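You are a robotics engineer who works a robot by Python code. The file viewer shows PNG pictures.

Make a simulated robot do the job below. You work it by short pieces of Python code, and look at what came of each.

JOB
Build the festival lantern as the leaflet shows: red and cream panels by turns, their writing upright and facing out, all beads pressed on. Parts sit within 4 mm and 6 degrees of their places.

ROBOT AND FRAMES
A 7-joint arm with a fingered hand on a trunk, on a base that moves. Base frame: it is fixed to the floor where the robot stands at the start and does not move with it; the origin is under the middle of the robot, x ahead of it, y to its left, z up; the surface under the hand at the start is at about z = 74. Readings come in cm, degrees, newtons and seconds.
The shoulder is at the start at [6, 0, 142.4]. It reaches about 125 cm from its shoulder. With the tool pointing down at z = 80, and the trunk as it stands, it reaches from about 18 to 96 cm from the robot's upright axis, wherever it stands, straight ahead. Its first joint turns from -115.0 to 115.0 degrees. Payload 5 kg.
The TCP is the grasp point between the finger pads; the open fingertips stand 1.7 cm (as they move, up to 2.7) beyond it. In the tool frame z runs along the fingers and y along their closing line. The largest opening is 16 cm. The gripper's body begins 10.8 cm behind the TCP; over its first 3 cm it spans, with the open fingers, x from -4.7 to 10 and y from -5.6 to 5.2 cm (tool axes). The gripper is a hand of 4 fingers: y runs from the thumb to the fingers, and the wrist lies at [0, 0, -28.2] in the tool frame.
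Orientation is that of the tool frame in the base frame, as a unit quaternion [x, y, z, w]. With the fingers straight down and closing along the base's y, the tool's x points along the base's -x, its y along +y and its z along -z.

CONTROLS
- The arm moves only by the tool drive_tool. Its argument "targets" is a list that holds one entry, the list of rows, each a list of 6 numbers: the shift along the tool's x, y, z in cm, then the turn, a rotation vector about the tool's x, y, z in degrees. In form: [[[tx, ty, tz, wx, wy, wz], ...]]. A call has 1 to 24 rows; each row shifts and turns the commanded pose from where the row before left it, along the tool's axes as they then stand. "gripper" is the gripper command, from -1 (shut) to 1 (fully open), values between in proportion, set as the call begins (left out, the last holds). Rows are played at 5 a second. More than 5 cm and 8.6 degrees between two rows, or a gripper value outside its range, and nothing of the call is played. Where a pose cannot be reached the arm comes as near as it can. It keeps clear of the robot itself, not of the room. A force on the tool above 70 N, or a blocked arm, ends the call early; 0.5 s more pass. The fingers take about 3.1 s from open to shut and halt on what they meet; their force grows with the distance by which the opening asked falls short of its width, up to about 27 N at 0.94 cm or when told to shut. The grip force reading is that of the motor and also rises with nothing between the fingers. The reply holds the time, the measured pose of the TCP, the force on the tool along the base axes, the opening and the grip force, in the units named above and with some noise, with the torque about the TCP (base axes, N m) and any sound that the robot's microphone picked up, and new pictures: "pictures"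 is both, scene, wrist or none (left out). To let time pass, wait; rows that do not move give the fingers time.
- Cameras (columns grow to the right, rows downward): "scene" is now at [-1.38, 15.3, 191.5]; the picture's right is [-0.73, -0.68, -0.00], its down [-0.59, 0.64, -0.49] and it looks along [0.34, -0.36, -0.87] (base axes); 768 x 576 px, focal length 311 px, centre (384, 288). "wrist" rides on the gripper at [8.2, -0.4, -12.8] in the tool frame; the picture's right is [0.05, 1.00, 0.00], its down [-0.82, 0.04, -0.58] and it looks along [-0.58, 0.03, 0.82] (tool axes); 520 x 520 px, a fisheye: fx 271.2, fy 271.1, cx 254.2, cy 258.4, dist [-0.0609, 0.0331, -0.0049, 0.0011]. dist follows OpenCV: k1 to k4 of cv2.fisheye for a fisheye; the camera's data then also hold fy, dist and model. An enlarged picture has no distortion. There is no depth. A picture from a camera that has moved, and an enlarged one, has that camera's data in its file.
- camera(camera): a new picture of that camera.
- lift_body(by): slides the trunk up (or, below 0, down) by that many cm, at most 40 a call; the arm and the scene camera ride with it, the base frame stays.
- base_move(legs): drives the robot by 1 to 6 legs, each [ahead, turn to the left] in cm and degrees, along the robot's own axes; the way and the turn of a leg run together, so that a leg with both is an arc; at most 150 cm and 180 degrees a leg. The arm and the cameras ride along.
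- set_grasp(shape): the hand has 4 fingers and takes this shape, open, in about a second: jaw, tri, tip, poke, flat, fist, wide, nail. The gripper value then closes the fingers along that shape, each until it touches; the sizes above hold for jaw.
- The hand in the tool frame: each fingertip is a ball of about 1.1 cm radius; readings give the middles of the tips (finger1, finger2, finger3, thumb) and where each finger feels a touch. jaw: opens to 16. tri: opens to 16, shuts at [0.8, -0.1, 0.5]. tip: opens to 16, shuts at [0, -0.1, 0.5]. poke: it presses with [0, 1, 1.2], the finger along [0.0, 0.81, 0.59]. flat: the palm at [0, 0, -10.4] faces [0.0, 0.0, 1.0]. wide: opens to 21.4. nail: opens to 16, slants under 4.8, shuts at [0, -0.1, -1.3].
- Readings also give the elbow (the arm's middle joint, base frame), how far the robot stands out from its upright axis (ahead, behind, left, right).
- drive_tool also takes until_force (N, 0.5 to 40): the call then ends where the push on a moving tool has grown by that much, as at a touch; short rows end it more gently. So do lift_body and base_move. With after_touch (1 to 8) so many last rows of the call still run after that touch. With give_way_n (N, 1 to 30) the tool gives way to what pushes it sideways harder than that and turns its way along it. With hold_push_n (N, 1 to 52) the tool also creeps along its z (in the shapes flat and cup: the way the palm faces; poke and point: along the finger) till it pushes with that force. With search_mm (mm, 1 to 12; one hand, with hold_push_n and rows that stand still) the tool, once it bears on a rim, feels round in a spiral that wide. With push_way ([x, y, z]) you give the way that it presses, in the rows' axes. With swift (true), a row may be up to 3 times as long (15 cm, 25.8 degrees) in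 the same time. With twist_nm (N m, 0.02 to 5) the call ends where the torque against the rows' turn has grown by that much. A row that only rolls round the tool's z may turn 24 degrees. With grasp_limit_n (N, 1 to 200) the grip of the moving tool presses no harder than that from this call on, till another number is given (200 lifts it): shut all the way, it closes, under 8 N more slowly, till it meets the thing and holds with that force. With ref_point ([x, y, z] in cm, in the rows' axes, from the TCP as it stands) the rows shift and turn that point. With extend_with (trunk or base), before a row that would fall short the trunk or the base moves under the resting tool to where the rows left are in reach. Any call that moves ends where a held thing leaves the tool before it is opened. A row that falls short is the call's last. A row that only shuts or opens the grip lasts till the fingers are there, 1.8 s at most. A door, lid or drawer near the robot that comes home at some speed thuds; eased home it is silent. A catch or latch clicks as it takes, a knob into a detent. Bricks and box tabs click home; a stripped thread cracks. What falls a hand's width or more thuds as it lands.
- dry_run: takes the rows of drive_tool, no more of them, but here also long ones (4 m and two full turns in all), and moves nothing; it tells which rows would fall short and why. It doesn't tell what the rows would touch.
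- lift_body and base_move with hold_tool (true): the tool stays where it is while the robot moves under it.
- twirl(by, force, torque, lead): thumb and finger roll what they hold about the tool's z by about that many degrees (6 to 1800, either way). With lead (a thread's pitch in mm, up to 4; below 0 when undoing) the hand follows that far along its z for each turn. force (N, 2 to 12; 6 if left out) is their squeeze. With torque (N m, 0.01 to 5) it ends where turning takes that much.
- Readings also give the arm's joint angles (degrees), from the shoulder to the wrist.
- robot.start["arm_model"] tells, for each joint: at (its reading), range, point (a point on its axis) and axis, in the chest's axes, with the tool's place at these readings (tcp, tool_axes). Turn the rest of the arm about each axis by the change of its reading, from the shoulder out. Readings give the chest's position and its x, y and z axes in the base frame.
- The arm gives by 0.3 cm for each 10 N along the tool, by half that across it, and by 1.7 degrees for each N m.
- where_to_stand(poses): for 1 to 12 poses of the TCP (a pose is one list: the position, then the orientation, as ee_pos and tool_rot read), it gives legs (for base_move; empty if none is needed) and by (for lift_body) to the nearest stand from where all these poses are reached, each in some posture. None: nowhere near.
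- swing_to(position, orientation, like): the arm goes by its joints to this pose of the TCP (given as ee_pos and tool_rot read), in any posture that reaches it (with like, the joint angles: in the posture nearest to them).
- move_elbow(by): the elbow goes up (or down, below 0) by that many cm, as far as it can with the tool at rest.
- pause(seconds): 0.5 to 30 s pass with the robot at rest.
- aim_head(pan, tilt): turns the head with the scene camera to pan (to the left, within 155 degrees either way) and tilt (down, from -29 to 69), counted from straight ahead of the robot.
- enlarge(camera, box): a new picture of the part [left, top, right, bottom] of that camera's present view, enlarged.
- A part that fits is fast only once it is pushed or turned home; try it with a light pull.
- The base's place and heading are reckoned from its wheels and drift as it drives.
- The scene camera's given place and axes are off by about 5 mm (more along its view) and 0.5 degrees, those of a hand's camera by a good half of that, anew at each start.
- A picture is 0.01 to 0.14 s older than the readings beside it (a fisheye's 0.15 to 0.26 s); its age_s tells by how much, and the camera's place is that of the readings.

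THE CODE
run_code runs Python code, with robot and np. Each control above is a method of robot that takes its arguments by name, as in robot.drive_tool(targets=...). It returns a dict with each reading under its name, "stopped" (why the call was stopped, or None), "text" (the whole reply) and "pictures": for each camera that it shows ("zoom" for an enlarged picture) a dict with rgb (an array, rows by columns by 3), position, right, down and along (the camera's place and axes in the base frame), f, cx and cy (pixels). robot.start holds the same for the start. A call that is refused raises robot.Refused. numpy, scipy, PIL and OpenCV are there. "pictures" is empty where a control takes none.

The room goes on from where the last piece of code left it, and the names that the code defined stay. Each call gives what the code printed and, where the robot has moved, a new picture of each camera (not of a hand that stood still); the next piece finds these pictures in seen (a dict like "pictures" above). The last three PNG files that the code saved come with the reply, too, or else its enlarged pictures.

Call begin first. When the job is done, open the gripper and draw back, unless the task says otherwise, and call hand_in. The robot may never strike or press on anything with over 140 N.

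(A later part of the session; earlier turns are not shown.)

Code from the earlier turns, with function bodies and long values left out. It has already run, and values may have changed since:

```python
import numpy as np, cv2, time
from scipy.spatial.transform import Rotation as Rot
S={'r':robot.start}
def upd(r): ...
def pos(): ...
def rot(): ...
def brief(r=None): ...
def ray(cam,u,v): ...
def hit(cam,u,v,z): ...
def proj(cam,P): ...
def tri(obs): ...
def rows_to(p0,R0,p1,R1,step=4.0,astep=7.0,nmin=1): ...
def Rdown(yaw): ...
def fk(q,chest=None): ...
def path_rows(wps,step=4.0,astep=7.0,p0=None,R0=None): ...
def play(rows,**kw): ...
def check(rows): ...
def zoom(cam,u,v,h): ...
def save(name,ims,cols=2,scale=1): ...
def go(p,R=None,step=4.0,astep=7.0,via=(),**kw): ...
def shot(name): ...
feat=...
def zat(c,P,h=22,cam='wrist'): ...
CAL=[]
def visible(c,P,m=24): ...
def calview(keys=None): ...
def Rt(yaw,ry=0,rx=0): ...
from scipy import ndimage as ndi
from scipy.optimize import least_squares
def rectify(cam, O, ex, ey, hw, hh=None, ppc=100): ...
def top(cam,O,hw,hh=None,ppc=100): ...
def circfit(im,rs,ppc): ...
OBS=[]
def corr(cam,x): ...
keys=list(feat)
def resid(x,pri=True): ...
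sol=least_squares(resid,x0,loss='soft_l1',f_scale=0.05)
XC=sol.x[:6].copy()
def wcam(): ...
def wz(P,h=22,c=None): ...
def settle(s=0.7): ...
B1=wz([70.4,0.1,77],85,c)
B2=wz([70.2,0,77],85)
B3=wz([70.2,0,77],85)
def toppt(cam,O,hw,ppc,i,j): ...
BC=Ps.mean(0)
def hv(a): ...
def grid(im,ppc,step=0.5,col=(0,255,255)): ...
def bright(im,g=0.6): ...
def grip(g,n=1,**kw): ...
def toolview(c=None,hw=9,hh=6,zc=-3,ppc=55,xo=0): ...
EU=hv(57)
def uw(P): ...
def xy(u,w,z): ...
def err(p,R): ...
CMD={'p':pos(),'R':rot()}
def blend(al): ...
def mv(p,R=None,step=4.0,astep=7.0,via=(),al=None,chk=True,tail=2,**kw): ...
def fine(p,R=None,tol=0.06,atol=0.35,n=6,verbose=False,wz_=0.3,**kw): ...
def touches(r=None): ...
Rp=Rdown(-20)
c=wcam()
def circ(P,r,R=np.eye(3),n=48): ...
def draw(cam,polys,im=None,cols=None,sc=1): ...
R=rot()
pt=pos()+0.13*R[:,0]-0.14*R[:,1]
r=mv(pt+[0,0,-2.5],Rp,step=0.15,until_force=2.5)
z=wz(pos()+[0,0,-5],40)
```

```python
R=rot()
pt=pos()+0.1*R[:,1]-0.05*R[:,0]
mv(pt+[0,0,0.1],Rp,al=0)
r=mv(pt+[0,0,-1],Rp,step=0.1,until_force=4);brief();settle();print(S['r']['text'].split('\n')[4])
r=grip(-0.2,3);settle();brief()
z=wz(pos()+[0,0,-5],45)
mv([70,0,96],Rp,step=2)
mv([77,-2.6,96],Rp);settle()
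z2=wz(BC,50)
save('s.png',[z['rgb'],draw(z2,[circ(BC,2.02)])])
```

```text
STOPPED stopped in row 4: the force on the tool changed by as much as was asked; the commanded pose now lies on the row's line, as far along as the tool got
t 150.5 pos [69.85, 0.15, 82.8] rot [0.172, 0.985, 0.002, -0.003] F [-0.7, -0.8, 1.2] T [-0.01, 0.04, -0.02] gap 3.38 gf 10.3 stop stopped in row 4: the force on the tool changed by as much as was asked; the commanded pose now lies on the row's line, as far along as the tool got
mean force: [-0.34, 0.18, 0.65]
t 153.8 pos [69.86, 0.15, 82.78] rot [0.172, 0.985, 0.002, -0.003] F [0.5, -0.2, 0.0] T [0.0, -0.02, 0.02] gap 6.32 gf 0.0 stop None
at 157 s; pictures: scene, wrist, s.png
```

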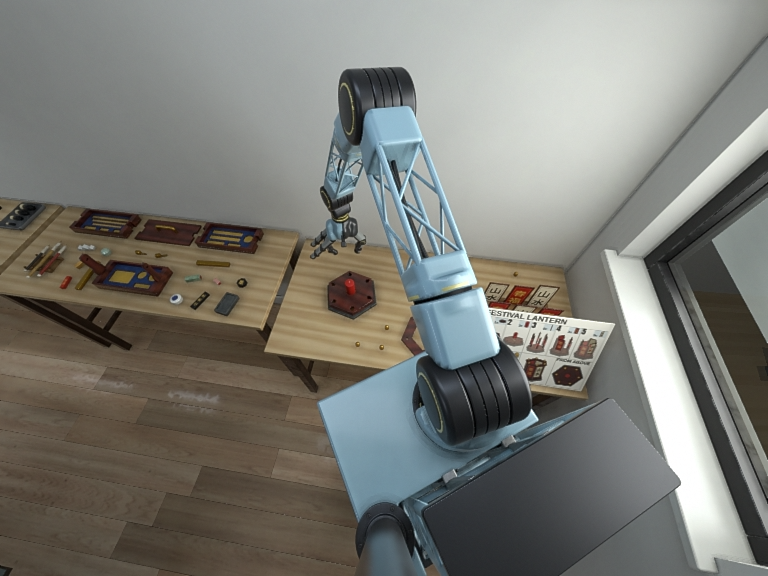

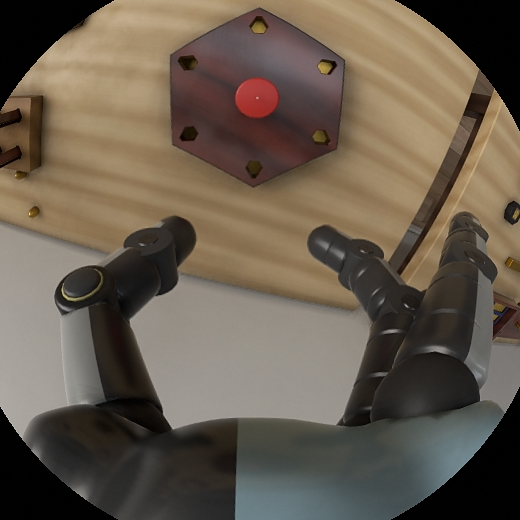

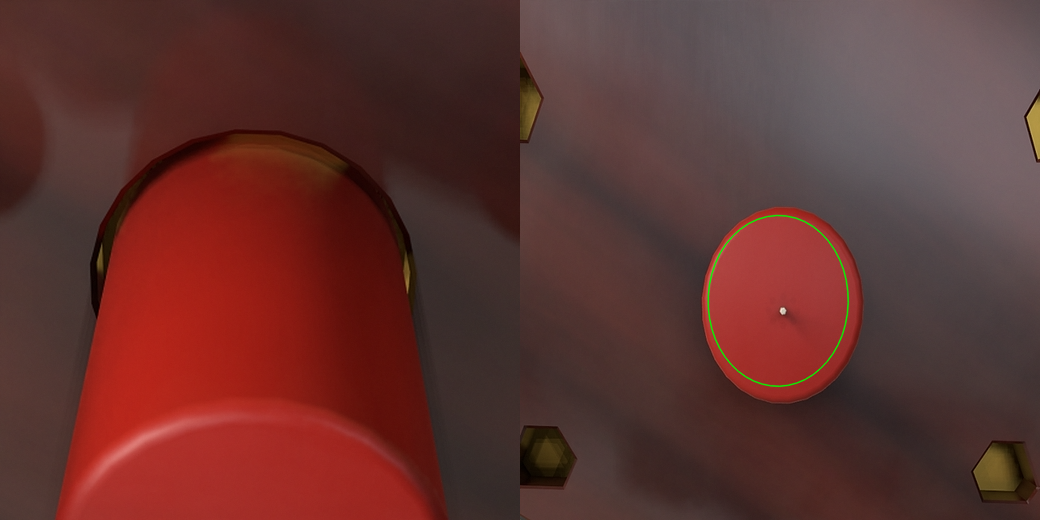

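```python
grip(-0.8)
def parse_touch(r=None):
    r=r or S['r'];return r.get('touch')
P=BC+6.3*hv(192.1);Rq=Rdown(12.1)
mv([P[0],P[1],92],Rq);mv([P[0],P[1],81.5],Rq,step=2);fine([P[0],P[1],81.5],Rq,tol=0.2)
r=mv([P[0],P[1],79],Rq,step=0.12,until_force=2.5);print(r['text'])
r=mv(pos()+[0,0,-0.1],Rq,al=0);r=settle();print(r['ee_pos'],r.get('touch'),r['fingertips'],r['mean force'])
mv(pos()+[0,0,3],Rq,step=1)
P=np.array([55,-3,0])
mv([P[0],P[1],84],Rq,step=2);mv([P[0],P[1],77.5],Rq,step=2)
r=mv([P[0],P[1],75],Rq,step=0.12,until_force=2.5);print(r['ee_pos'],r.get('touch'),r['fingertips'])
r=mv(pos()+[0,0,-0.1],Rq,al=0);r=settle();print(r['ee_pos'],r.get('touch'),r['fingertips'],r['mean force'])
mv(pos()+[0,0,10],Rq,step=2)
```

```text
STOPPED stopped in row 16: the force on the tool changed by as much as was asked; the commanded pose now lies on the row's line, as far along as the tool got
t: 167.4
ee_pos: [63.73, -1.25, 80.03]
tool_rot: [-0.108, 0.994, 0.0, 0.001]
wrist_force: [-0.1, 0.1, 0.8]
wrist_torque: [0.02, 0.0, -0.01]
finger_gap: 1.66
grip_force: 0.1
shape: tip
fingertips: [[2.96, 12.5, -1.52], [-0.06, 1.75, 0.62], [-3.03, 12.52, -1.53], [-0.1, -2.0, 0.42]]
touch: [-, -, -, [0.06, -2.32, 1.9]]
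joint angles: [4.5, 72.1, 3.6, 102.2, -31.2, 6.5, -74.7]
elbow: [54.97, -3.45, 153.49]
joints allow a turn about the tool's z of: [340.0, -130.0]
trunk travel left (down, up): [-77.9, 21.1]
robot x, y, heading: [0.27, -0.16, -0.0]
stands out: [69.9, 31.0, 35.0, 35.0]
chest position: [-0.04, 0.02, 142.46]
chest axes: [[1.0, 0.0, -0.0001], [0.0, 1.0, -0.0001], [0.0001, 0.0001, 1.0]]
head pan, tilt: [-25.1, 58.0]
stopped in row 16: the force on the tool changed by as much as was asked; the commanded pose now lies on the row's line, as far along as the tool got
[63.75, -1.23, 80.03] [None, None, None, [-0.4, -2.27, 1.92]] [[2.96, 12.5, -1.52], [-0.06, 1.75, 0.62], [-3.03, 12.52, -1.53], [0.0, -2.09, 0.45]] [0.03, 0.39, 2.65]
STOPPED stopped in row 16: the force on the tool changed by as much as was asked; the commanded pose now lies on the row's line, as far along as the tool got
[54.99, -2.98, 75.92] [None, None, None, [0.19, -2.43, 1.86]] [[2.96, 12.5, -1.52], [-0.06, 1.75, 0.62], [-3.03, 12.52, -1.53], [0.03, -2.16, 0.42]]
[54.96, -2.82, 75.81] [None, None, None, [0.11, -2.21, 1.93]] [[2.96, 12.5, -1.52], [-0.06, 1.75, 0.62], [-3.03, 12.52, -1.53], [0.04, -1.96, 0.37]] [0.14, -0.01, 1.4]
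at 180 s; pictures: scene, wrist
```

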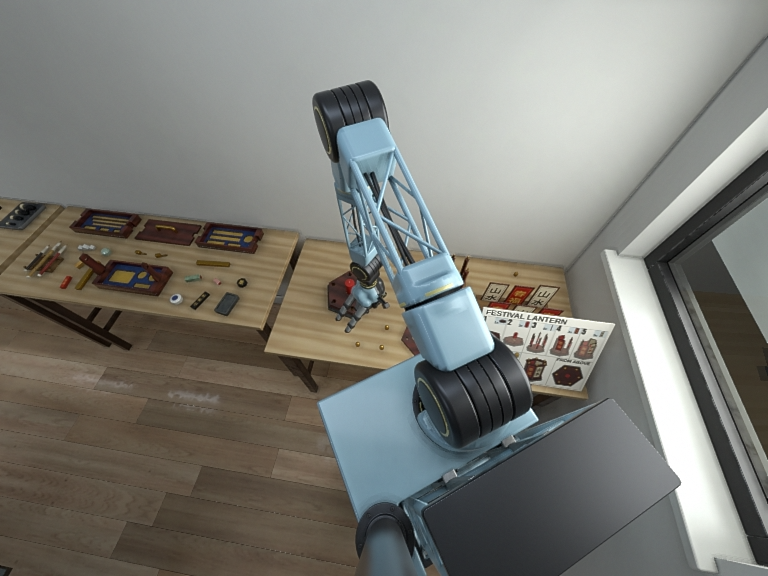

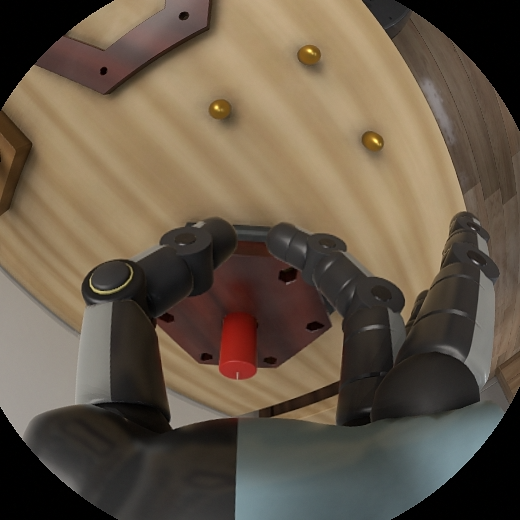

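```python
ZT=73.95;ZB=78.12
grip(1.0)
xs=sol.x[6:].reshape(-1,3)
for k,P in zip(keys,xs): feat[k]=[P[0],P[1],74.8]
def visible(c,P,m=24):
    u,v=proj(c,P)[0]
    if np.hypot(u-254,v-258)>255 or min(u,v)<m or max(u,v)>520-m or v>385: return False
    if v>165 and u>360: return False
    if v>195 and u<150: return False
    return True
def calview():
    r=settle(0.8)
    c=robot.camera(camera='wrist')['pictures']['wrist']
    obs={k:zat(c,P,22) for k,P in feat.items() if visible(c,P)}
    CAL.append(dict(r={k:v for k,v in r.items() if k!='pictures'},c=c,obs=obs))
    print(len(CAL),r['ee_pos'],r['joint angles'],list(obs))
for p,R in [([45,-13,84],Rt(20)),([45,-13,80],Rt(50)),([42,-11,82],Rt(50,20)),([42,-12,82],Rt(90,10)),([46,-13,81],Rt(5,15)),([46,-15,82],Rt(-40,0)),([43,-14,82],Rt(-33,-15)),([42,-15,82],Rt(-33,0,15))]:
    try:
        mv(p,R,step=2.5); calview()
    except Exception as e: print('skip',p,e)
```

```text
9 [45.17, -12.98, 84.05] [5.5, 68.0, -12.1, 126.5, -39.5, -18.2, -82.1] ['b3', 'h2', 'h3', 'h4', 'h5']
10 [45.15, -13.2, 79.94] [-2.3, 75.3, -18.8, 122.8, -48.2, -24.8, -97.1] ['b1', 'b2', 'b3', 'h2', 'h3', 'h4', 'h5']
11 [41.99, -10.85, 82.05] [-11.2, 73.2, -14.7, 121.9, -44.6, -0.1, -90.3] ['b1', 'b3', 'h1', 'h2', 'h3', 'h4', 'h5', 'h6']
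12 [42.02, -12.0, 81.92] [-29.9, 84.7, -34.1, 128.7, -45.2, -36.3, -116.9] ['b1', 'b2', 'b3', 'h1', 'h3', 'h4', 'h5', 'h6']
13 [46.02, -13.08, 80.77] [16.2, 71.8, 1.7, 113.6, -39.1, 11.0, -71.1] ['b3', 'h1', 'h2', 'h3', 'h4', 'h5', 'h6']
14 [45.97, -15.03, 81.81] [15.6, 70.1, -4.6, 122.4, -18.5, -13.1, -49.1] ['b1', 'b3', 'h1', 'h2', 'h3', 'h4']
15 [43.0, -13.83, 82.1] [1.9, 75.4, -12.5, 132.8, -7.6, -41.1, -54.6] ['b1', 'b3', 'h1', 'h2', 'h3', 'h4']
16 [42.01, -14.86, 82.09] [-3.5, 72.7, -14.3, 124.1, -5.3, -8.4, -53.6] ['b1', 'h1', 'h2', 'h3', 'h4', 'h5']
at 203 s; pictures: scene, wrist, 433_zoom.png, 434_zoom.png, 435_zoom.png
```

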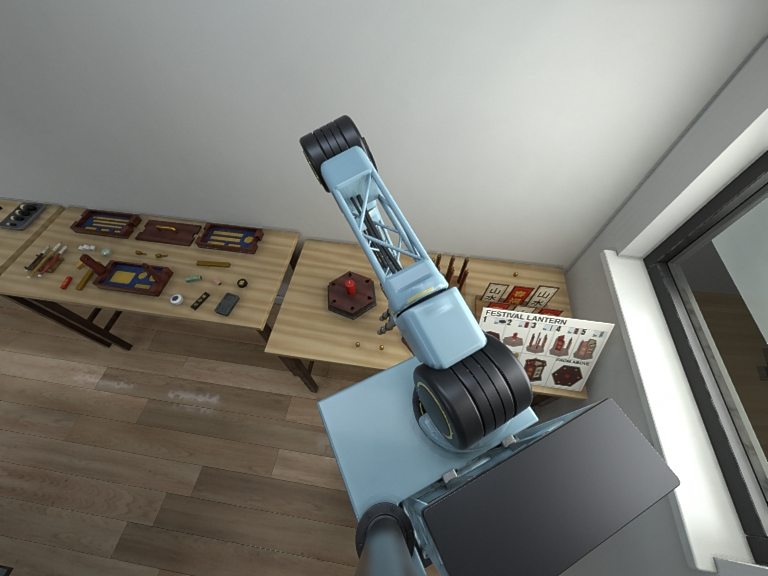

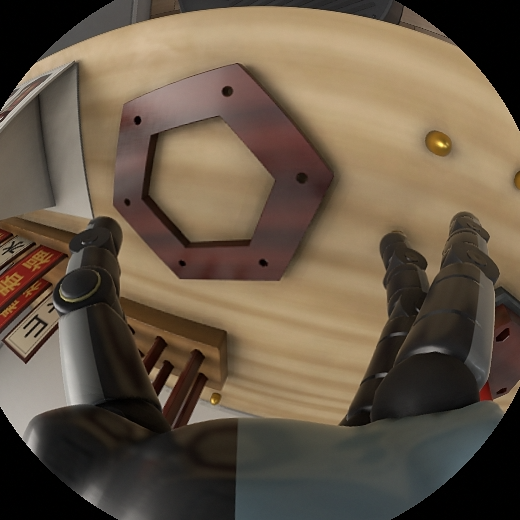

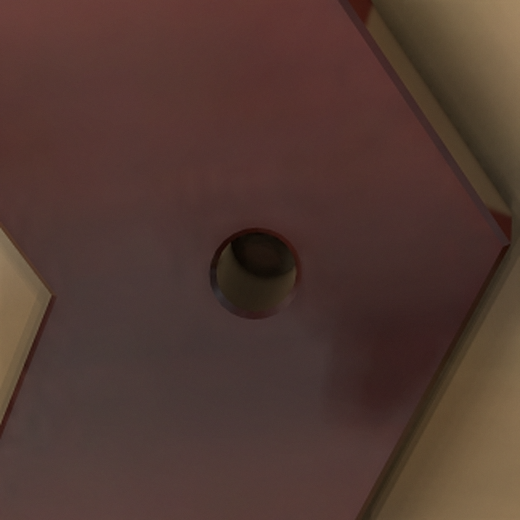

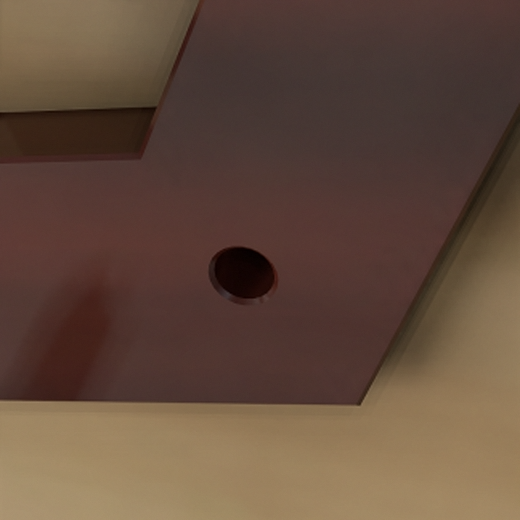

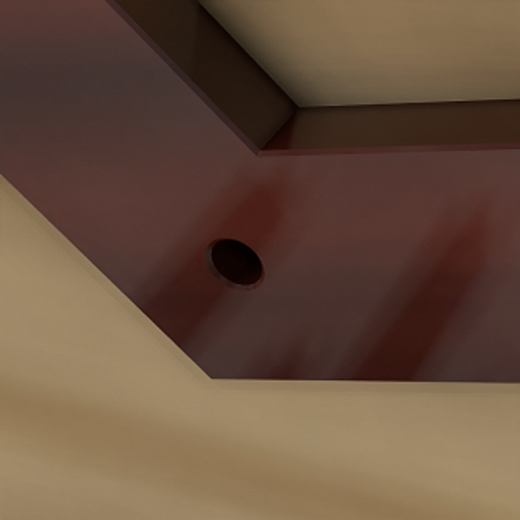

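```python
mv([48,-12,95],Rdown(-10),step=2.5)
n0=len(OBS);tiles=[]
for n,cv in enumerate(CAL):
    if n<8: continue
    for k in ['h1','h2','h3','h4','h5','h6']:
        if k not in cv['obs']: continue
        z=cv['obs'][k];O=np.array(feat[k]);im=top(z,O,1.2,ppc=80)
        s,i,j,r=circfit(im,[0.46],80)
        P=O+np.array([(i+.5)/80-1.2,-((j+.5)/80-1.2),0]);OBS.append((n,k,z,proj(z,P)[0]))
        im=bright(im).copy();cv2.circle(im,(int(i),int(j)),int(r*80),(0,255,0),1);tiles.append(im)
save('s.png',tiles,cols=7,scale=0.8)
# base corners, undo the old correction
def uncorr(cam,x):
    C2=np.array([cam['right'],cam['down'],cam['along']]).T;C=C2@Rot.from_rotvec(np.radians(x[3:6])).as_matrix().T
    o=dict(cam);o['position']=cam['position']-C@x[:3];o['right'],o['down'],o['along']=C.T;return o
cs=[[(415,83),(847,219),(941,659),(606,966),(175,826),(81,385)],[(428,82),(860,220),(955,662),(619,967),(188,828),(94,386)],[(393,78),(822,218),(916,658),(582,963),(150,823),(56,380)]]
OB2=[]
for n,(B,cc) in enumerate(zip([B1,B2,B3],cs)):
    for k,ij in enumerate(cc):
        _,u,v=toppt(B,[70.4,0.1,77],13,40,*ij);OB2.append((16+n,k,uncorr(B,XC),np.array([u,v])))
OH=[o for o in OBS if o[1][0]=='h']
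def resid(x,full=False):
    out=[];pv=x[15:].reshape(-1,6)
    for n,k,z,uv in OH:
        c=corr(z,x[:6]+pv[n]);P=np.array([x[6],x[7],x[8]])+x[9]*hv(x[10]+60*(1-int(k[1])))
        d=ray(c,*uv);v=P-c['position'];out+=list((v-d*(v@d))/0.02)
    for n,k,z,uv in OB2:
        c=corr(z,x[:6]+pv[n]);P=np.array([x[11],x[12],ZB-0.03])+x[13]*hv(x[14]-60*k)
        d=ray(c,*uv);v=P-c['position'];out+=list((v-d*(v@d))/0.03)
    if full: return np.array(out)
    out+=list(x[:6]/0.35)+list((pv/np.array([.04,.04,.04,.06,.06,.06])).ravel())
    return np.array(out)
x0=np.r_[XC,38.68,-20.4,74.8,8.6,-168,70,0.05,10.9,102.1,np.zeros(19*6)]
sol2=least_squares(resid,x0,loss='soft_l1',f_scale=2,max_nfev=15)
print(sol2.x[:15]);print('rms',np.sqrt((resid(sol2.x,True)**2).mean()))
J=sol2.jac;print('sd',np.sqrt(np.diag(np.linalg.inv(J.T@J)))[:15]);print(sol2.x[15:].reshape(-1,6))
```

```text
[   0.065   -0.001    0.501    0.084    0.143   -0.163   38.656  -20.279   75.13     8.492 -168.652   70.053    0.048   10.809  101.434]
rms 0.29764499289697216
sd [0.032 0.053 0.068 0.05  0.093 0.136 0.022 0.024 0.079 0.011 0.159 0.034 0.033 0.029 0.165]
[[-0.013 -0.014 -0.027  0.039 -0.051  0.008]
 [-0.015 -0.013 -0.013  0.029 -0.011 -0.028]
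 [ 0.013  0.046  0.006 -0.073  0.034 -0.025]
 [-0.05  -0.018 -0.004  0.028 -0.098 -0.017]
 [ 0.052  0.032  0.014 -0.067  0.089  0.021]
 [ 0.011  0.033  0.008 -0.063 -0.009  0.05 ]
 [ 0.021 -0.032 -0.011  0.058  0.036 -0.006]
 [-0.01  -0.024  0.017  0.033 -0.012 -0.024]
 [ 0.019  0.023 -0.023 -0.007  0.006  0.013]
 [ 0.023 -0.01  -0.028  0.018  0.015 -0.007]
 [-0.013 -0.024 -0.073  0.05  -0.016 -0.02 ]
 [ 0.044  0.1   -0.001 -0.048  0.034  0.019]
 [-0.042  0.025  0.002 -0.026 -0.043  0.006]
 [-0.064 -0.029  0.099 -0.001 -0.013 -0.006]
 [-0.007 -0.024  0.045 -0.002 -0.025  0.043]
 [-0.013 -0.011  0.007  0.009  0.009 -0.064]
 [-0.012 -0.019 -0.024  0.037 -0.018  0.004]
 [ 0.006  0.001  0.033 -0.035  0.007  0.026]
 [ 0.043 -0.001 -0.002  0.009  0.072 -0.   ]]
at 205 s; pictures: scene, wrist, s.png
```

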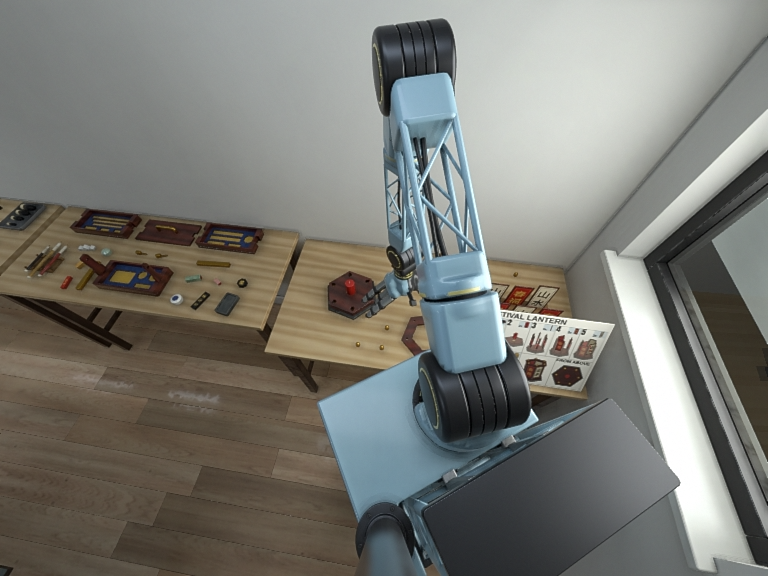

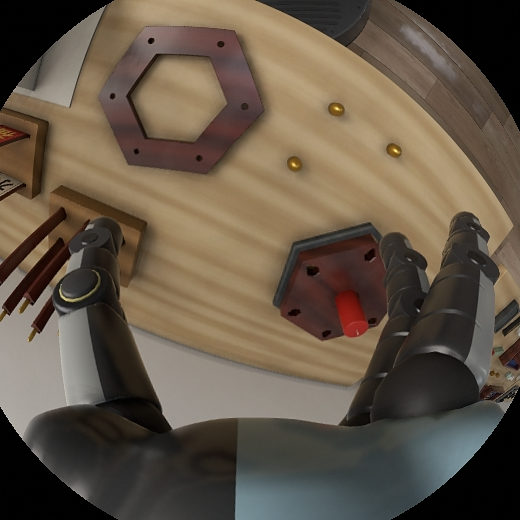

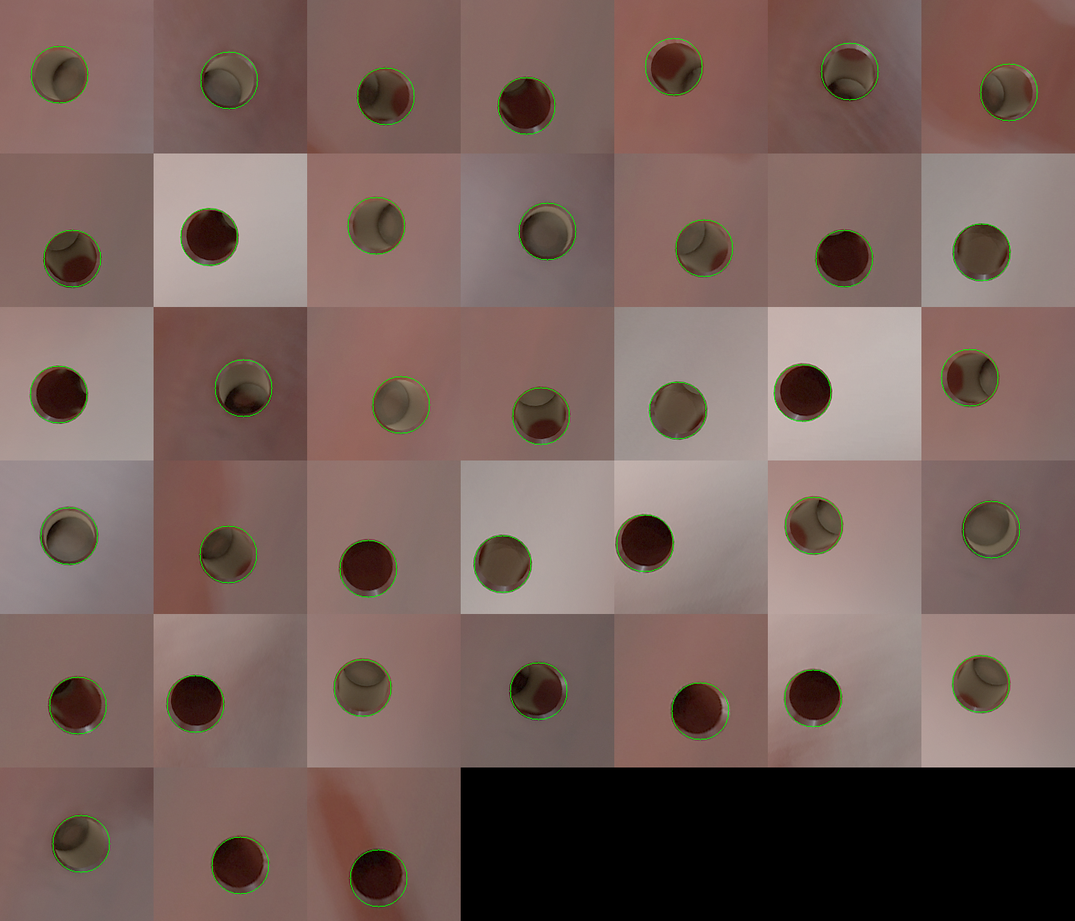

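```python
XC=sol2.x[:6].copy();BC=np.array([70.05,0.05,ZB]);TH0=41.43
RC=np.array([38.656,-20.279,75.13]);RTH=-168.65
Rk=Rdown(57)
mv([50,-18,103],Rdown(10),step=2.5)
grip(-0.55)
mv(xy(3,64.3,102),Rk,step=3);settle();print(S['r']['joint angles'])
cA=wcam()
pin0={'F1':[49.34,-41.83],'F2':[52.46,-37.18],'F3':[55.5,-32.6],'B1':[54.45,-45.56],'B2':[57.52,-40.73],'B3':[60.5,-36.0]}
PA={k:wz([*p,93],22,cA) for k,p in pin0.items()}
mv(xy(9,70,102),Rk,step=3);settle()
cB=wcam();PB={k:wz([*p,93],22,cB) for k,p in pin0.items()}
save('s.png',[PA[k]['rgb'] for k in pin0],cols=3)
save('s2.png',[PB[k]['rgb'] for k in pin0],cols=3)
```

```text
[56.0, 53.2, 27.8, 112.5, -52.8, 27.9, -136.2]
at 215 s; pictures: scene, wrist, s.png, s2.png
```

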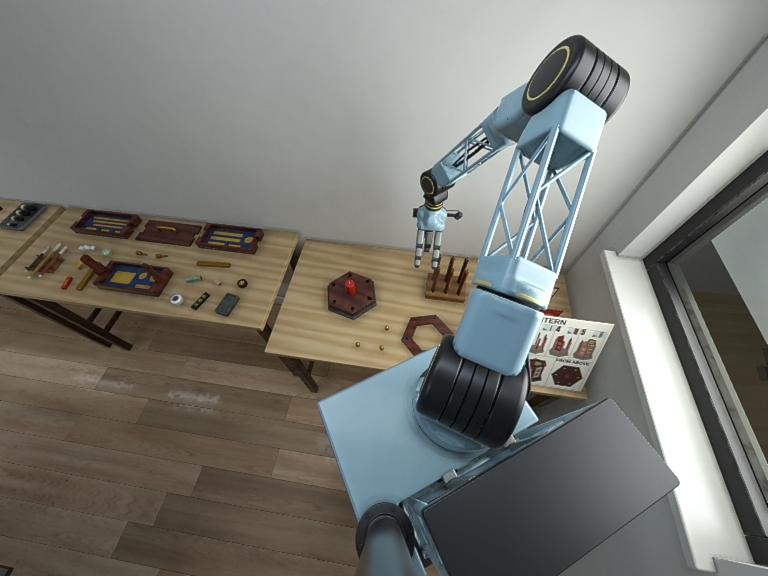

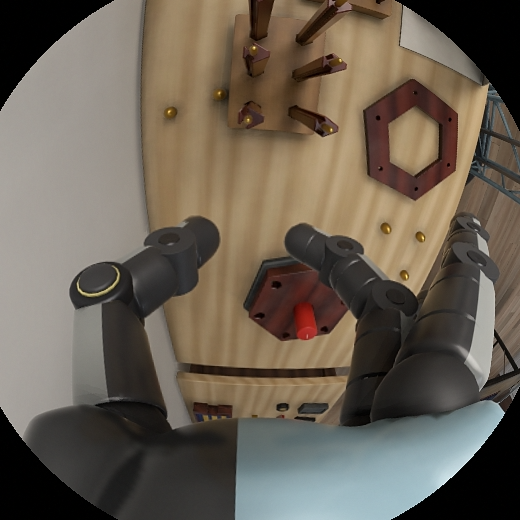

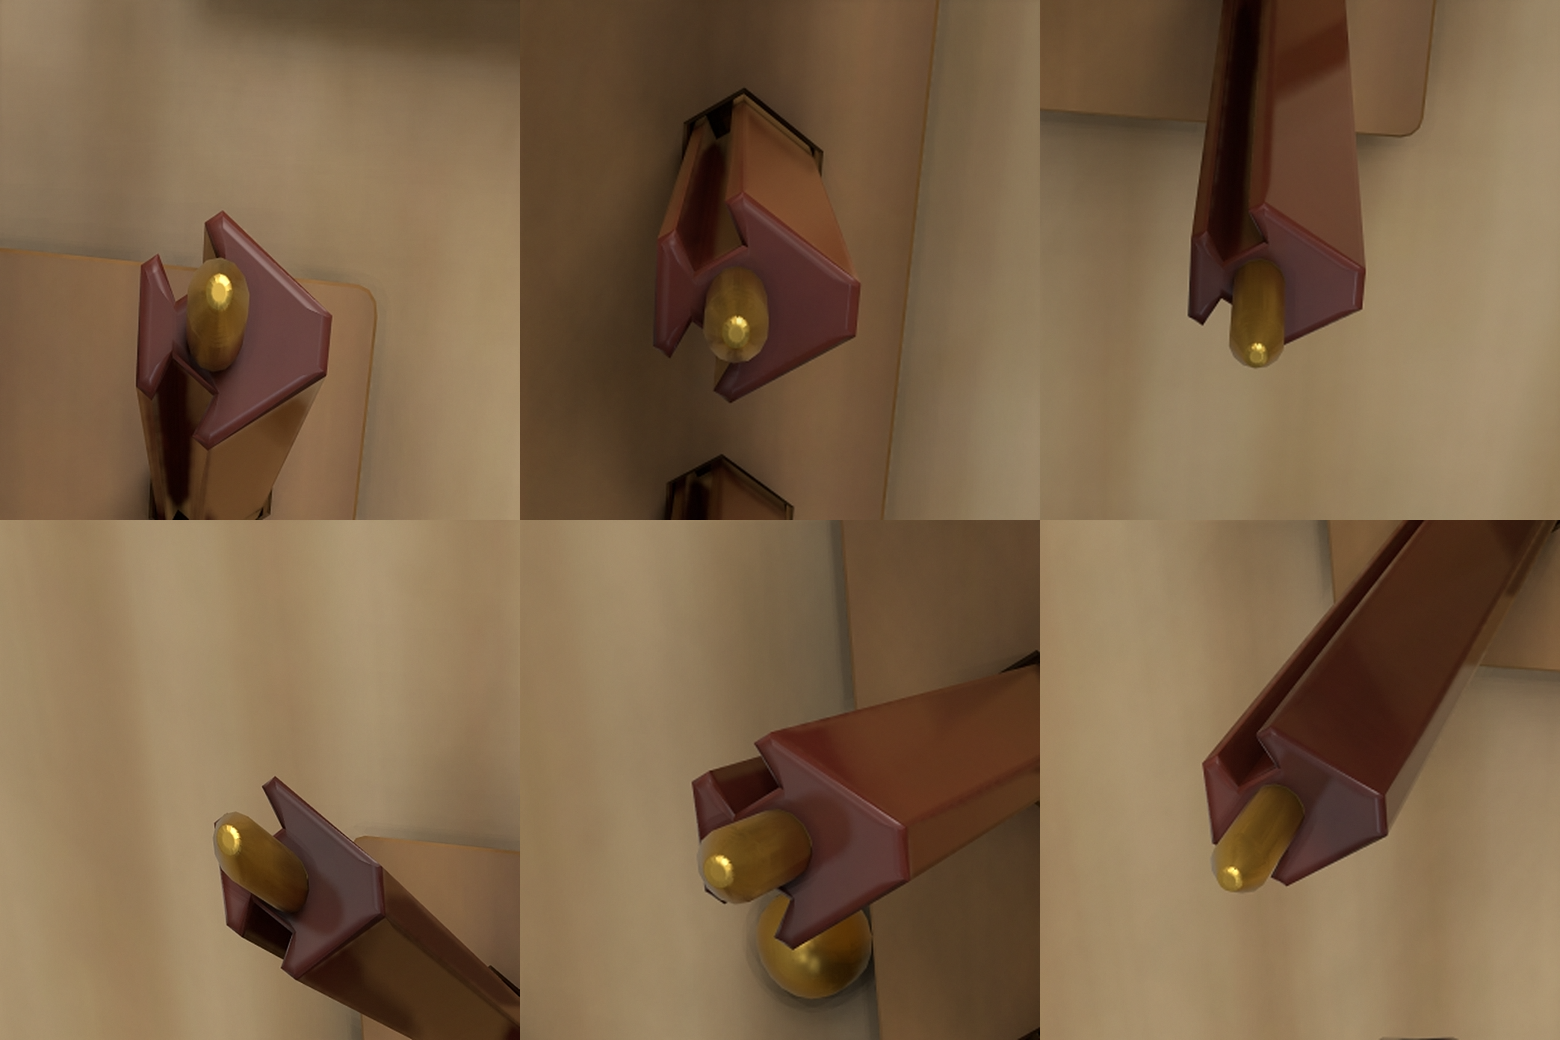

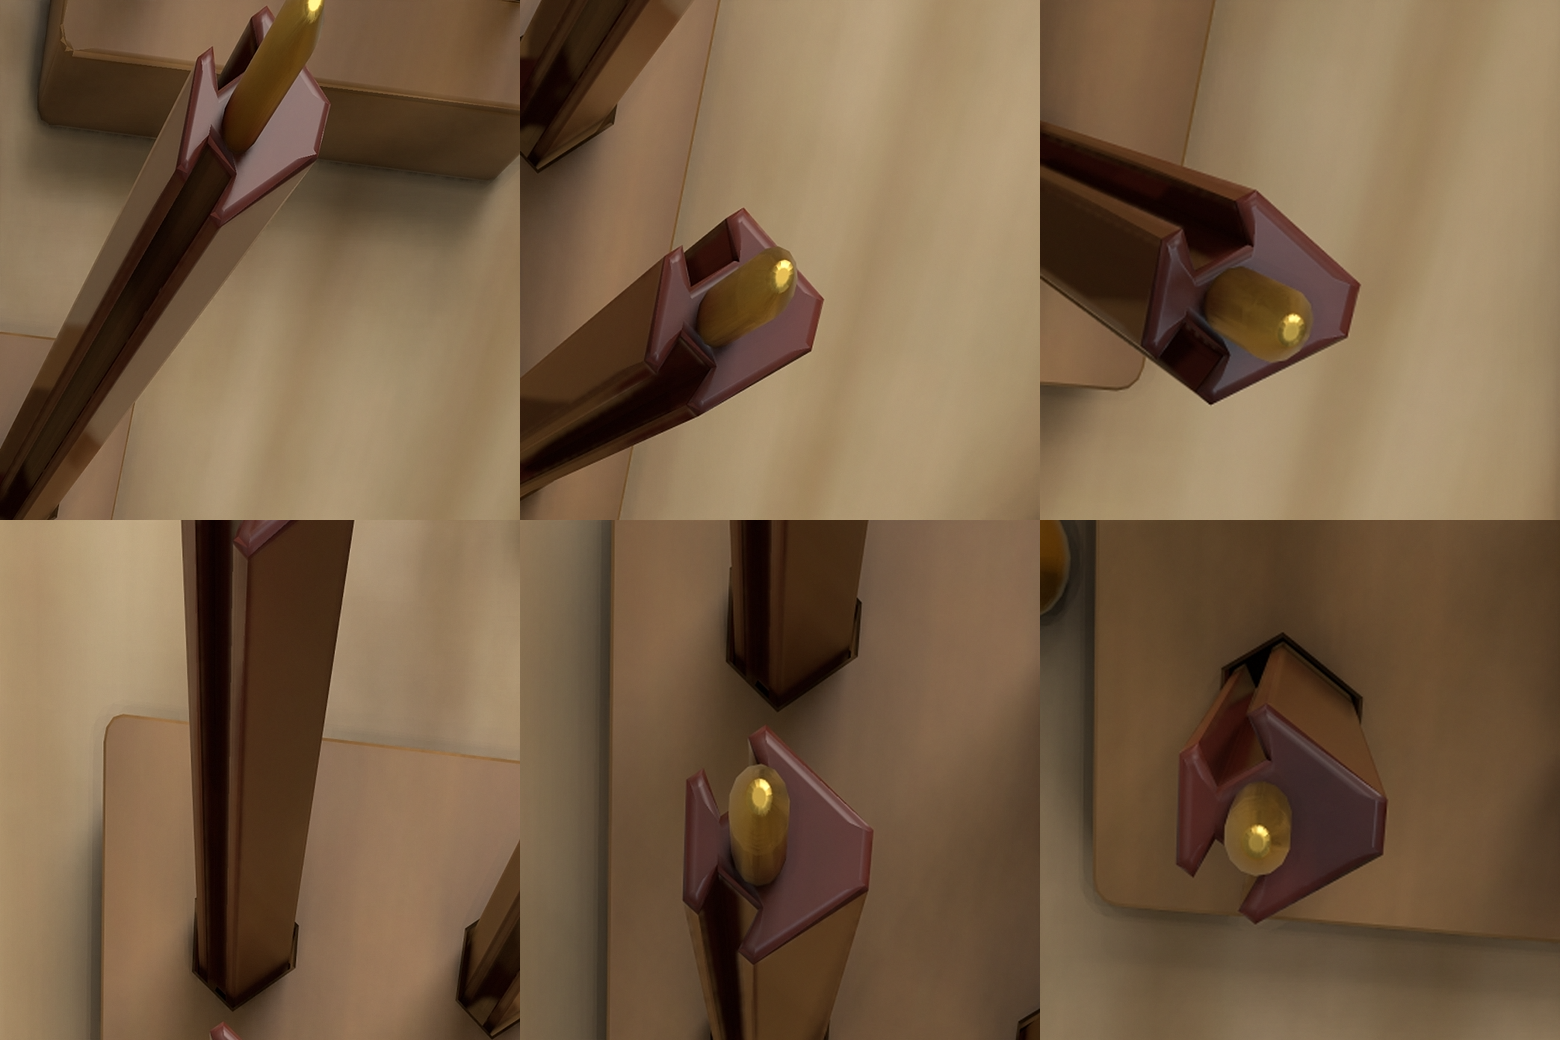

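```python
tipA={'F1':(221,290),'F2':(217,330),'F3':(218,353),'B1':(231,319),'B2':(199,351),'B3':(192,358)}
tipB={'F1':(315,2),'F2':(264,270),'F3':(252,327),'B2':(241,275),'B3':(219,320)}
for k in tipB:
    P,res=tri([(PA[k],*tipA[k]),(PB[k],*tipB[k])]);print(k,P,uw(P),res)
for nm,k,a,b in [('nose1','F2',(339,283),(303,298)),('nose2','F2',(336,336),(291,350)),('wide1','F2',(223,193),(224,209)),('wide2','F2',(210,402),(178,413)),('back1','F2',(138,236),(148,254)),('back2','F2',(134,346),(125,360)),
   ('nose1','B2',(386,307),(353,309)),('nose2','B2',(388,360),(348,371)),('wide1','B2',(252,212),(246,207)),('wide2','B2',(272,428),(231,443)),('back1','B2',(173,262),(167,258))]:
    P,res=tri([(PA[k],*a),(PB[k],*b)]);print(k,nm,uw(P),res)
```

```text
F1 [ 49.839 -41.724  95.134] [-7.848 64.523 95.134] [0.008 0.008]
F2 [ 52.908 -37.228  95.203] [-2.406 64.648 95.203] [0.021 0.021]
F3 [ 55.96  -32.697  95.133] [ 3.056 64.74  95.133] [0.016 0.016]
B2 [ 57.839 -40.538  95.186] [-2.497 70.587 95.186] [0.008 0.008]
B3 [ 60.887 -36.022  95.15 ] [ 2.951 70.684 95.15 ] [0.01 0.01]
F2 nose1 [-2.586 63.475 93.069] [0.013 0.013]
F2 nose2 [-2.127 63.466 93.053] [0.017 0.017]
F2 wide1 [-3.272 64.633 93.083] [0.009 0.009]
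F2 wide2 [-1.477 64.677 93.066] [0.023 0.023]
F2 back1 [-2.866 65.418 93.063] [0.002 0.002]
F2 back2 [-1.929 65.445 93.037] [0.017 0.017]
B2 nose1 [-2.698 69.409 93.045] [0.016 0.016]
B2 nose2 [-2.235 69.426 93.022] [0. 0.]
B2 wide1 [-3.397 70.584 93.011] [0.006 0.006]
B2 wide2 [-1.583 70.64  93.007] [0.014 0.014]
B2 back1 [-2.964 71.372 93.074] [0.016 0.016]
at 215 s; pictures: none, as the robot has not moved
```

```python
PIN={'F1':[49.839,-41.724],'F2':[52.908,-37.228],'F3':[55.96,-32.697],'B2':[57.839,-40.538],'B3':[60.887,-36.022]}
PIN['B1']=list(hit(PA['B1'],231,319,95.17)[:2]);print(PIN['B1'])
NOSE=145.9;Rk=Rdown(NOSE-90)
def findpin(P,c=None,hw=0.7,ppc=150):
    z=wz(P,22,c);im=top(z,P,hw,ppc=ppc).astype(float)
    g=cv2.GaussianBlur(im[...,0]+im[...,1]-0.5*im[...,2],(0,0),7)
    j,i=np.unravel_index(g.argmax(),g.shape)
    g2=cv2.GaussianBlur(im[...,0]+im[...,1],(0,0),2);m=g2>0.8*g2[j,i];lab,_=ndi.label(m);jj,ii=ndi.center_of_mass(lab==lab[j,i])
    Q=np.array(P,float)+[(ii+.5)/ppc-hw,-((jj+.5)/ppc-hw),0]
    o=np.ascontiguousarray(im.astype(np.uint8));cv2.drawMarker(o,(int(ii),int(jj)),(255,0,0),cv2.MARKER_CROSS,12)
    return Q,o,z
SEC=np.array([[1.18,.23],[0,.9],[-.78,.48],[-.78,-.48],[0,-.9],[1.18,-.23],[1.18,.23]])
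def sec(P,n,t=None):
    n=np.array(n);t=np.cross([0,0,1.],n) if t is None else np.array(t)
    return np.array(P)+SEC[:,:1]*n+SEC[:,1:]*t
def gap2g(g): return g/8.0-1
grip(gap2g(3.0))
k='F3';P=np.r_[PIN[k],95.17];G=P+0.2*hv(NOSE)
mv([G[0],G[1],101],Rk);mv([G[0],G[1],97.6],Rk,step=1.5);fine([G[0],G[1],97.6],Rk,tol=0.1);settle()
Q,o,z=findpin(P);print(Q-P);brief()
z=wz(P+[0,0,-1],40)
save('s.png',[o,draw(z,[sec([Q[0],Q[1],93.05],hv(NOSE))])])
```

```text
[np.float64(54.763450264778854), np.float64(-45.04203646092589)]
[-0.186 -0.124  0.   ]
t 220.8 pos [55.83, -32.5, 97.49] rot [-0.469, 0.883, 0.001, 0.0] F [0.3, -0.4, 0.0] T [0.03, 0.04, 0.0] gap 2.93 gf 0.1 stop None
at 221 s; pictures: scene, wrist, s.png
```

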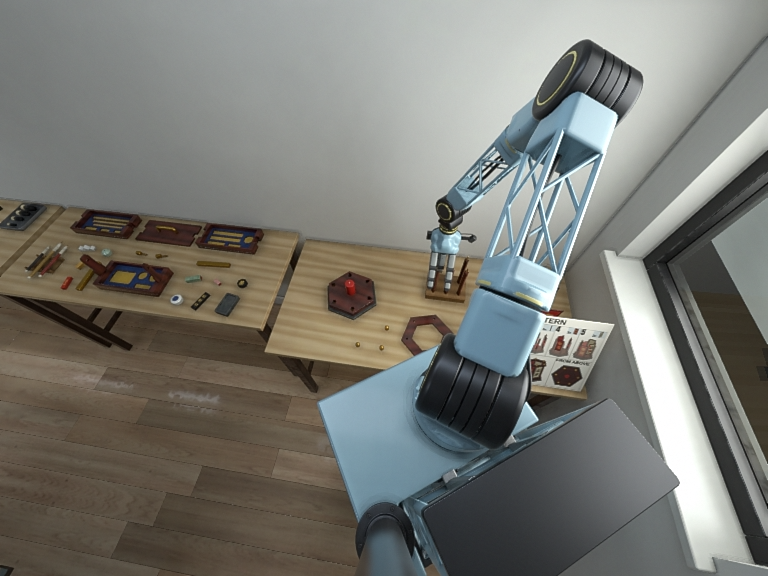

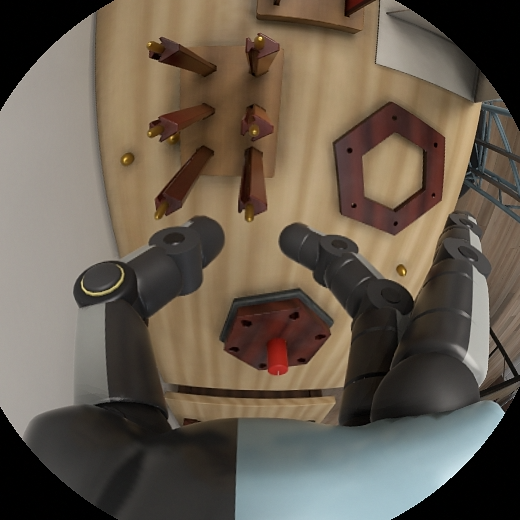

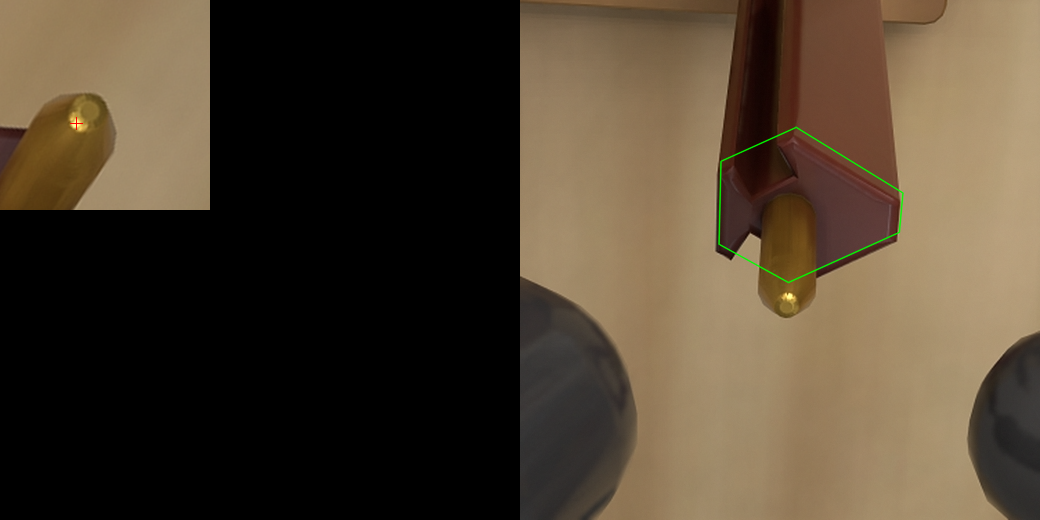

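```python
G=P+0.2*hv(NOSE)+[-0.05,0,0];G[2]=92.55
r=mv(G,Rk,step=0.7,until_force=2.5);print(fine(G,Rk,tol=0.08,until_force=2.5));brief();print(S['r'].get('touch'))
z0=wz(G,70)
r=grip(-1,3,grasp_limit_n=14);r=settle();print(r['text'])
z1=wz(G,70)
save('s.png',[z0['rgb'],z1['rgb']])
```

```text
(array([ 0.024, -0.025,  0.01 ]), array([-0.101, -0.054, -0.049]))
t 224.2 pos [55.72, -32.56, 92.54] rot [-0.469, 0.883, 0.001, 0.0] F [-0.3, -0.4, 0.2] T [-0.04, 0.02, 0.01] gap 2.93 gf 0.0 stop None
None
t: 226.8
ee_pos: [55.72, -32.55, 92.53]
tool_rot: [-0.469, 0.883, 0.001, 0.0]
wrist_force: [-0.6, 1.0, 1.3]
mean force: [-0.25, 0.13, 0.25]
wrist_torque: [0.0, 0.03, -0.01]
finger_gap: 1.49
grip_force: 14.4
shape: tip
fingertips: [[3.01, 10.3, 0.18], [-0.03, 1.84, 0.54], [-3.05, 9.45, 0.53], [-0.03, -1.89, 0.4]]
touch: [-, [-0.04, 1.14, 0.55], -, [0.04, -0.91, 0.42]]
joint angles: [50.2, 61.7, 20.6, 108.2, -58.2, 21.3, -129.7]
elbow: [36.58, -34.36, 162.86]
trunk travel left (down, up): [-78.3, 20.7]
robot x, y, heading: [0.27, -0.16, -0.0]
stands out: [62.8, 31.0, 35.0, 42.9]
chest position: [0.06, -0.03, 142.7]
chest axes: [[1.0, 0.0, -0.0001], [0.0, 1.0, 0.0001], [0.0001, -0.0001, 1.0]]
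head pan, tilt: [-25.1, 58.0]
at 227 s; pictures: scene, wrist, s.png
```

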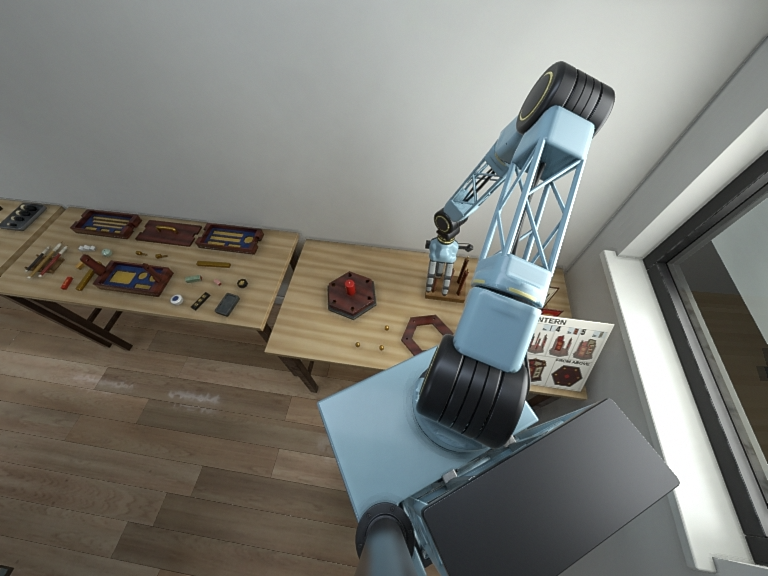

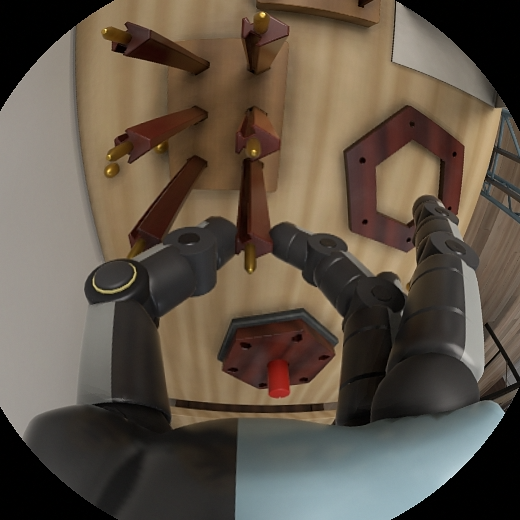

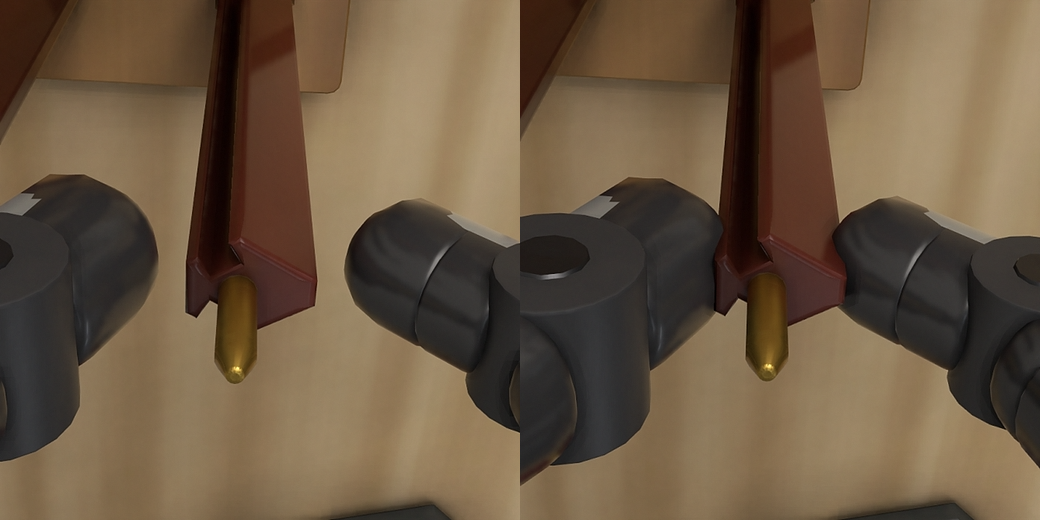

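```python
mv(CMD['p']+0.1*hv(NOSE+180)+[0,0,1.0],Rk,step=0.3,al=0);brief()
mv(CMD['p']+[0,0,5],Rk,step=0.7);brief()
mv(CMD['p']+6*EU+[0,0,2],Rk,step=1.5);settle();print(S['r']['text'])
R=rot();c=wcam()
zb=wz(pos()+R@[0,0,17],22,c);zt=wz(pos()+R@[0,0,-1],30,c)
sc=robot.camera(camera='scene')['pictures']['scene']
u,v=proj(sc,pos()+R@[0,0,10])[0];zs=zoom('scene',u,v,48)
save('s.png',[bright(zb['rgb']),bright(zt['rgb'])]);save('s2.png',[zs['rgb']])
```

```text
t 228.2 pos [55.84, -32.58, 93.61] rot [-0.469, 0.883, 0.001, 0.0] F [-0.3, 0.3, 0.1] T [0.04, 0.04, 0.0] gap 1.49 gf 14.2 stop None
t 230.3 pos [55.71, -32.66, 98.47] rot [-0.469, 0.883, 0.001, 0.0] F [-0.2, 0.4, -0.4] T [0.03, -0.02, 0.02] gap 1.49 gf 14.0 stop None
t: 232.5
ee_pos: [59.02, -27.62, 100.65]
tool_rot: [-0.469, 0.883, 0.001, 0.0]
wrist_force: [0.0, 0.3, -0.4]
mean force: [-0.21, 0.17, -0.6]
wrist_torque: [0.0, 0.01, -0.01]
finger_gap: 1.49
grip_force: 13.6
shape: tip
fingertips: [[3.0, 10.02, 0.27], [-0.03, 1.84, 0.54], [-3.05, 9.45, 0.53], [-0.03, -1.89, 0.4]]
touch: [-, [-0.02, 1.1, 0.69], -, [-0.01, -0.9, 0.42]]
joint angles: [48.9, 54.6, 26.5, 111.3, -52.9, 27.1, -128.9]
elbow: [35.83, -30.97, 168.59]
trunk travel left (down, up): [-78.3, 20.7]
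robot x, y, heading: [0.27, -0.16, -0.0]
stands out: [66.2, 31.0, 35.0, 39.6]
chest position: [0.07, -0.03, 142.7]
chest axes: [[1.0, 0.0, -0.0001], [0.0, 1.0, 0.0001], [0.0001, -0.0001, 1.0]]
head pan, tilt: [-25.1, 58.0]
at 233 s; pictures: scene, wrist, s.png, s2.png
```

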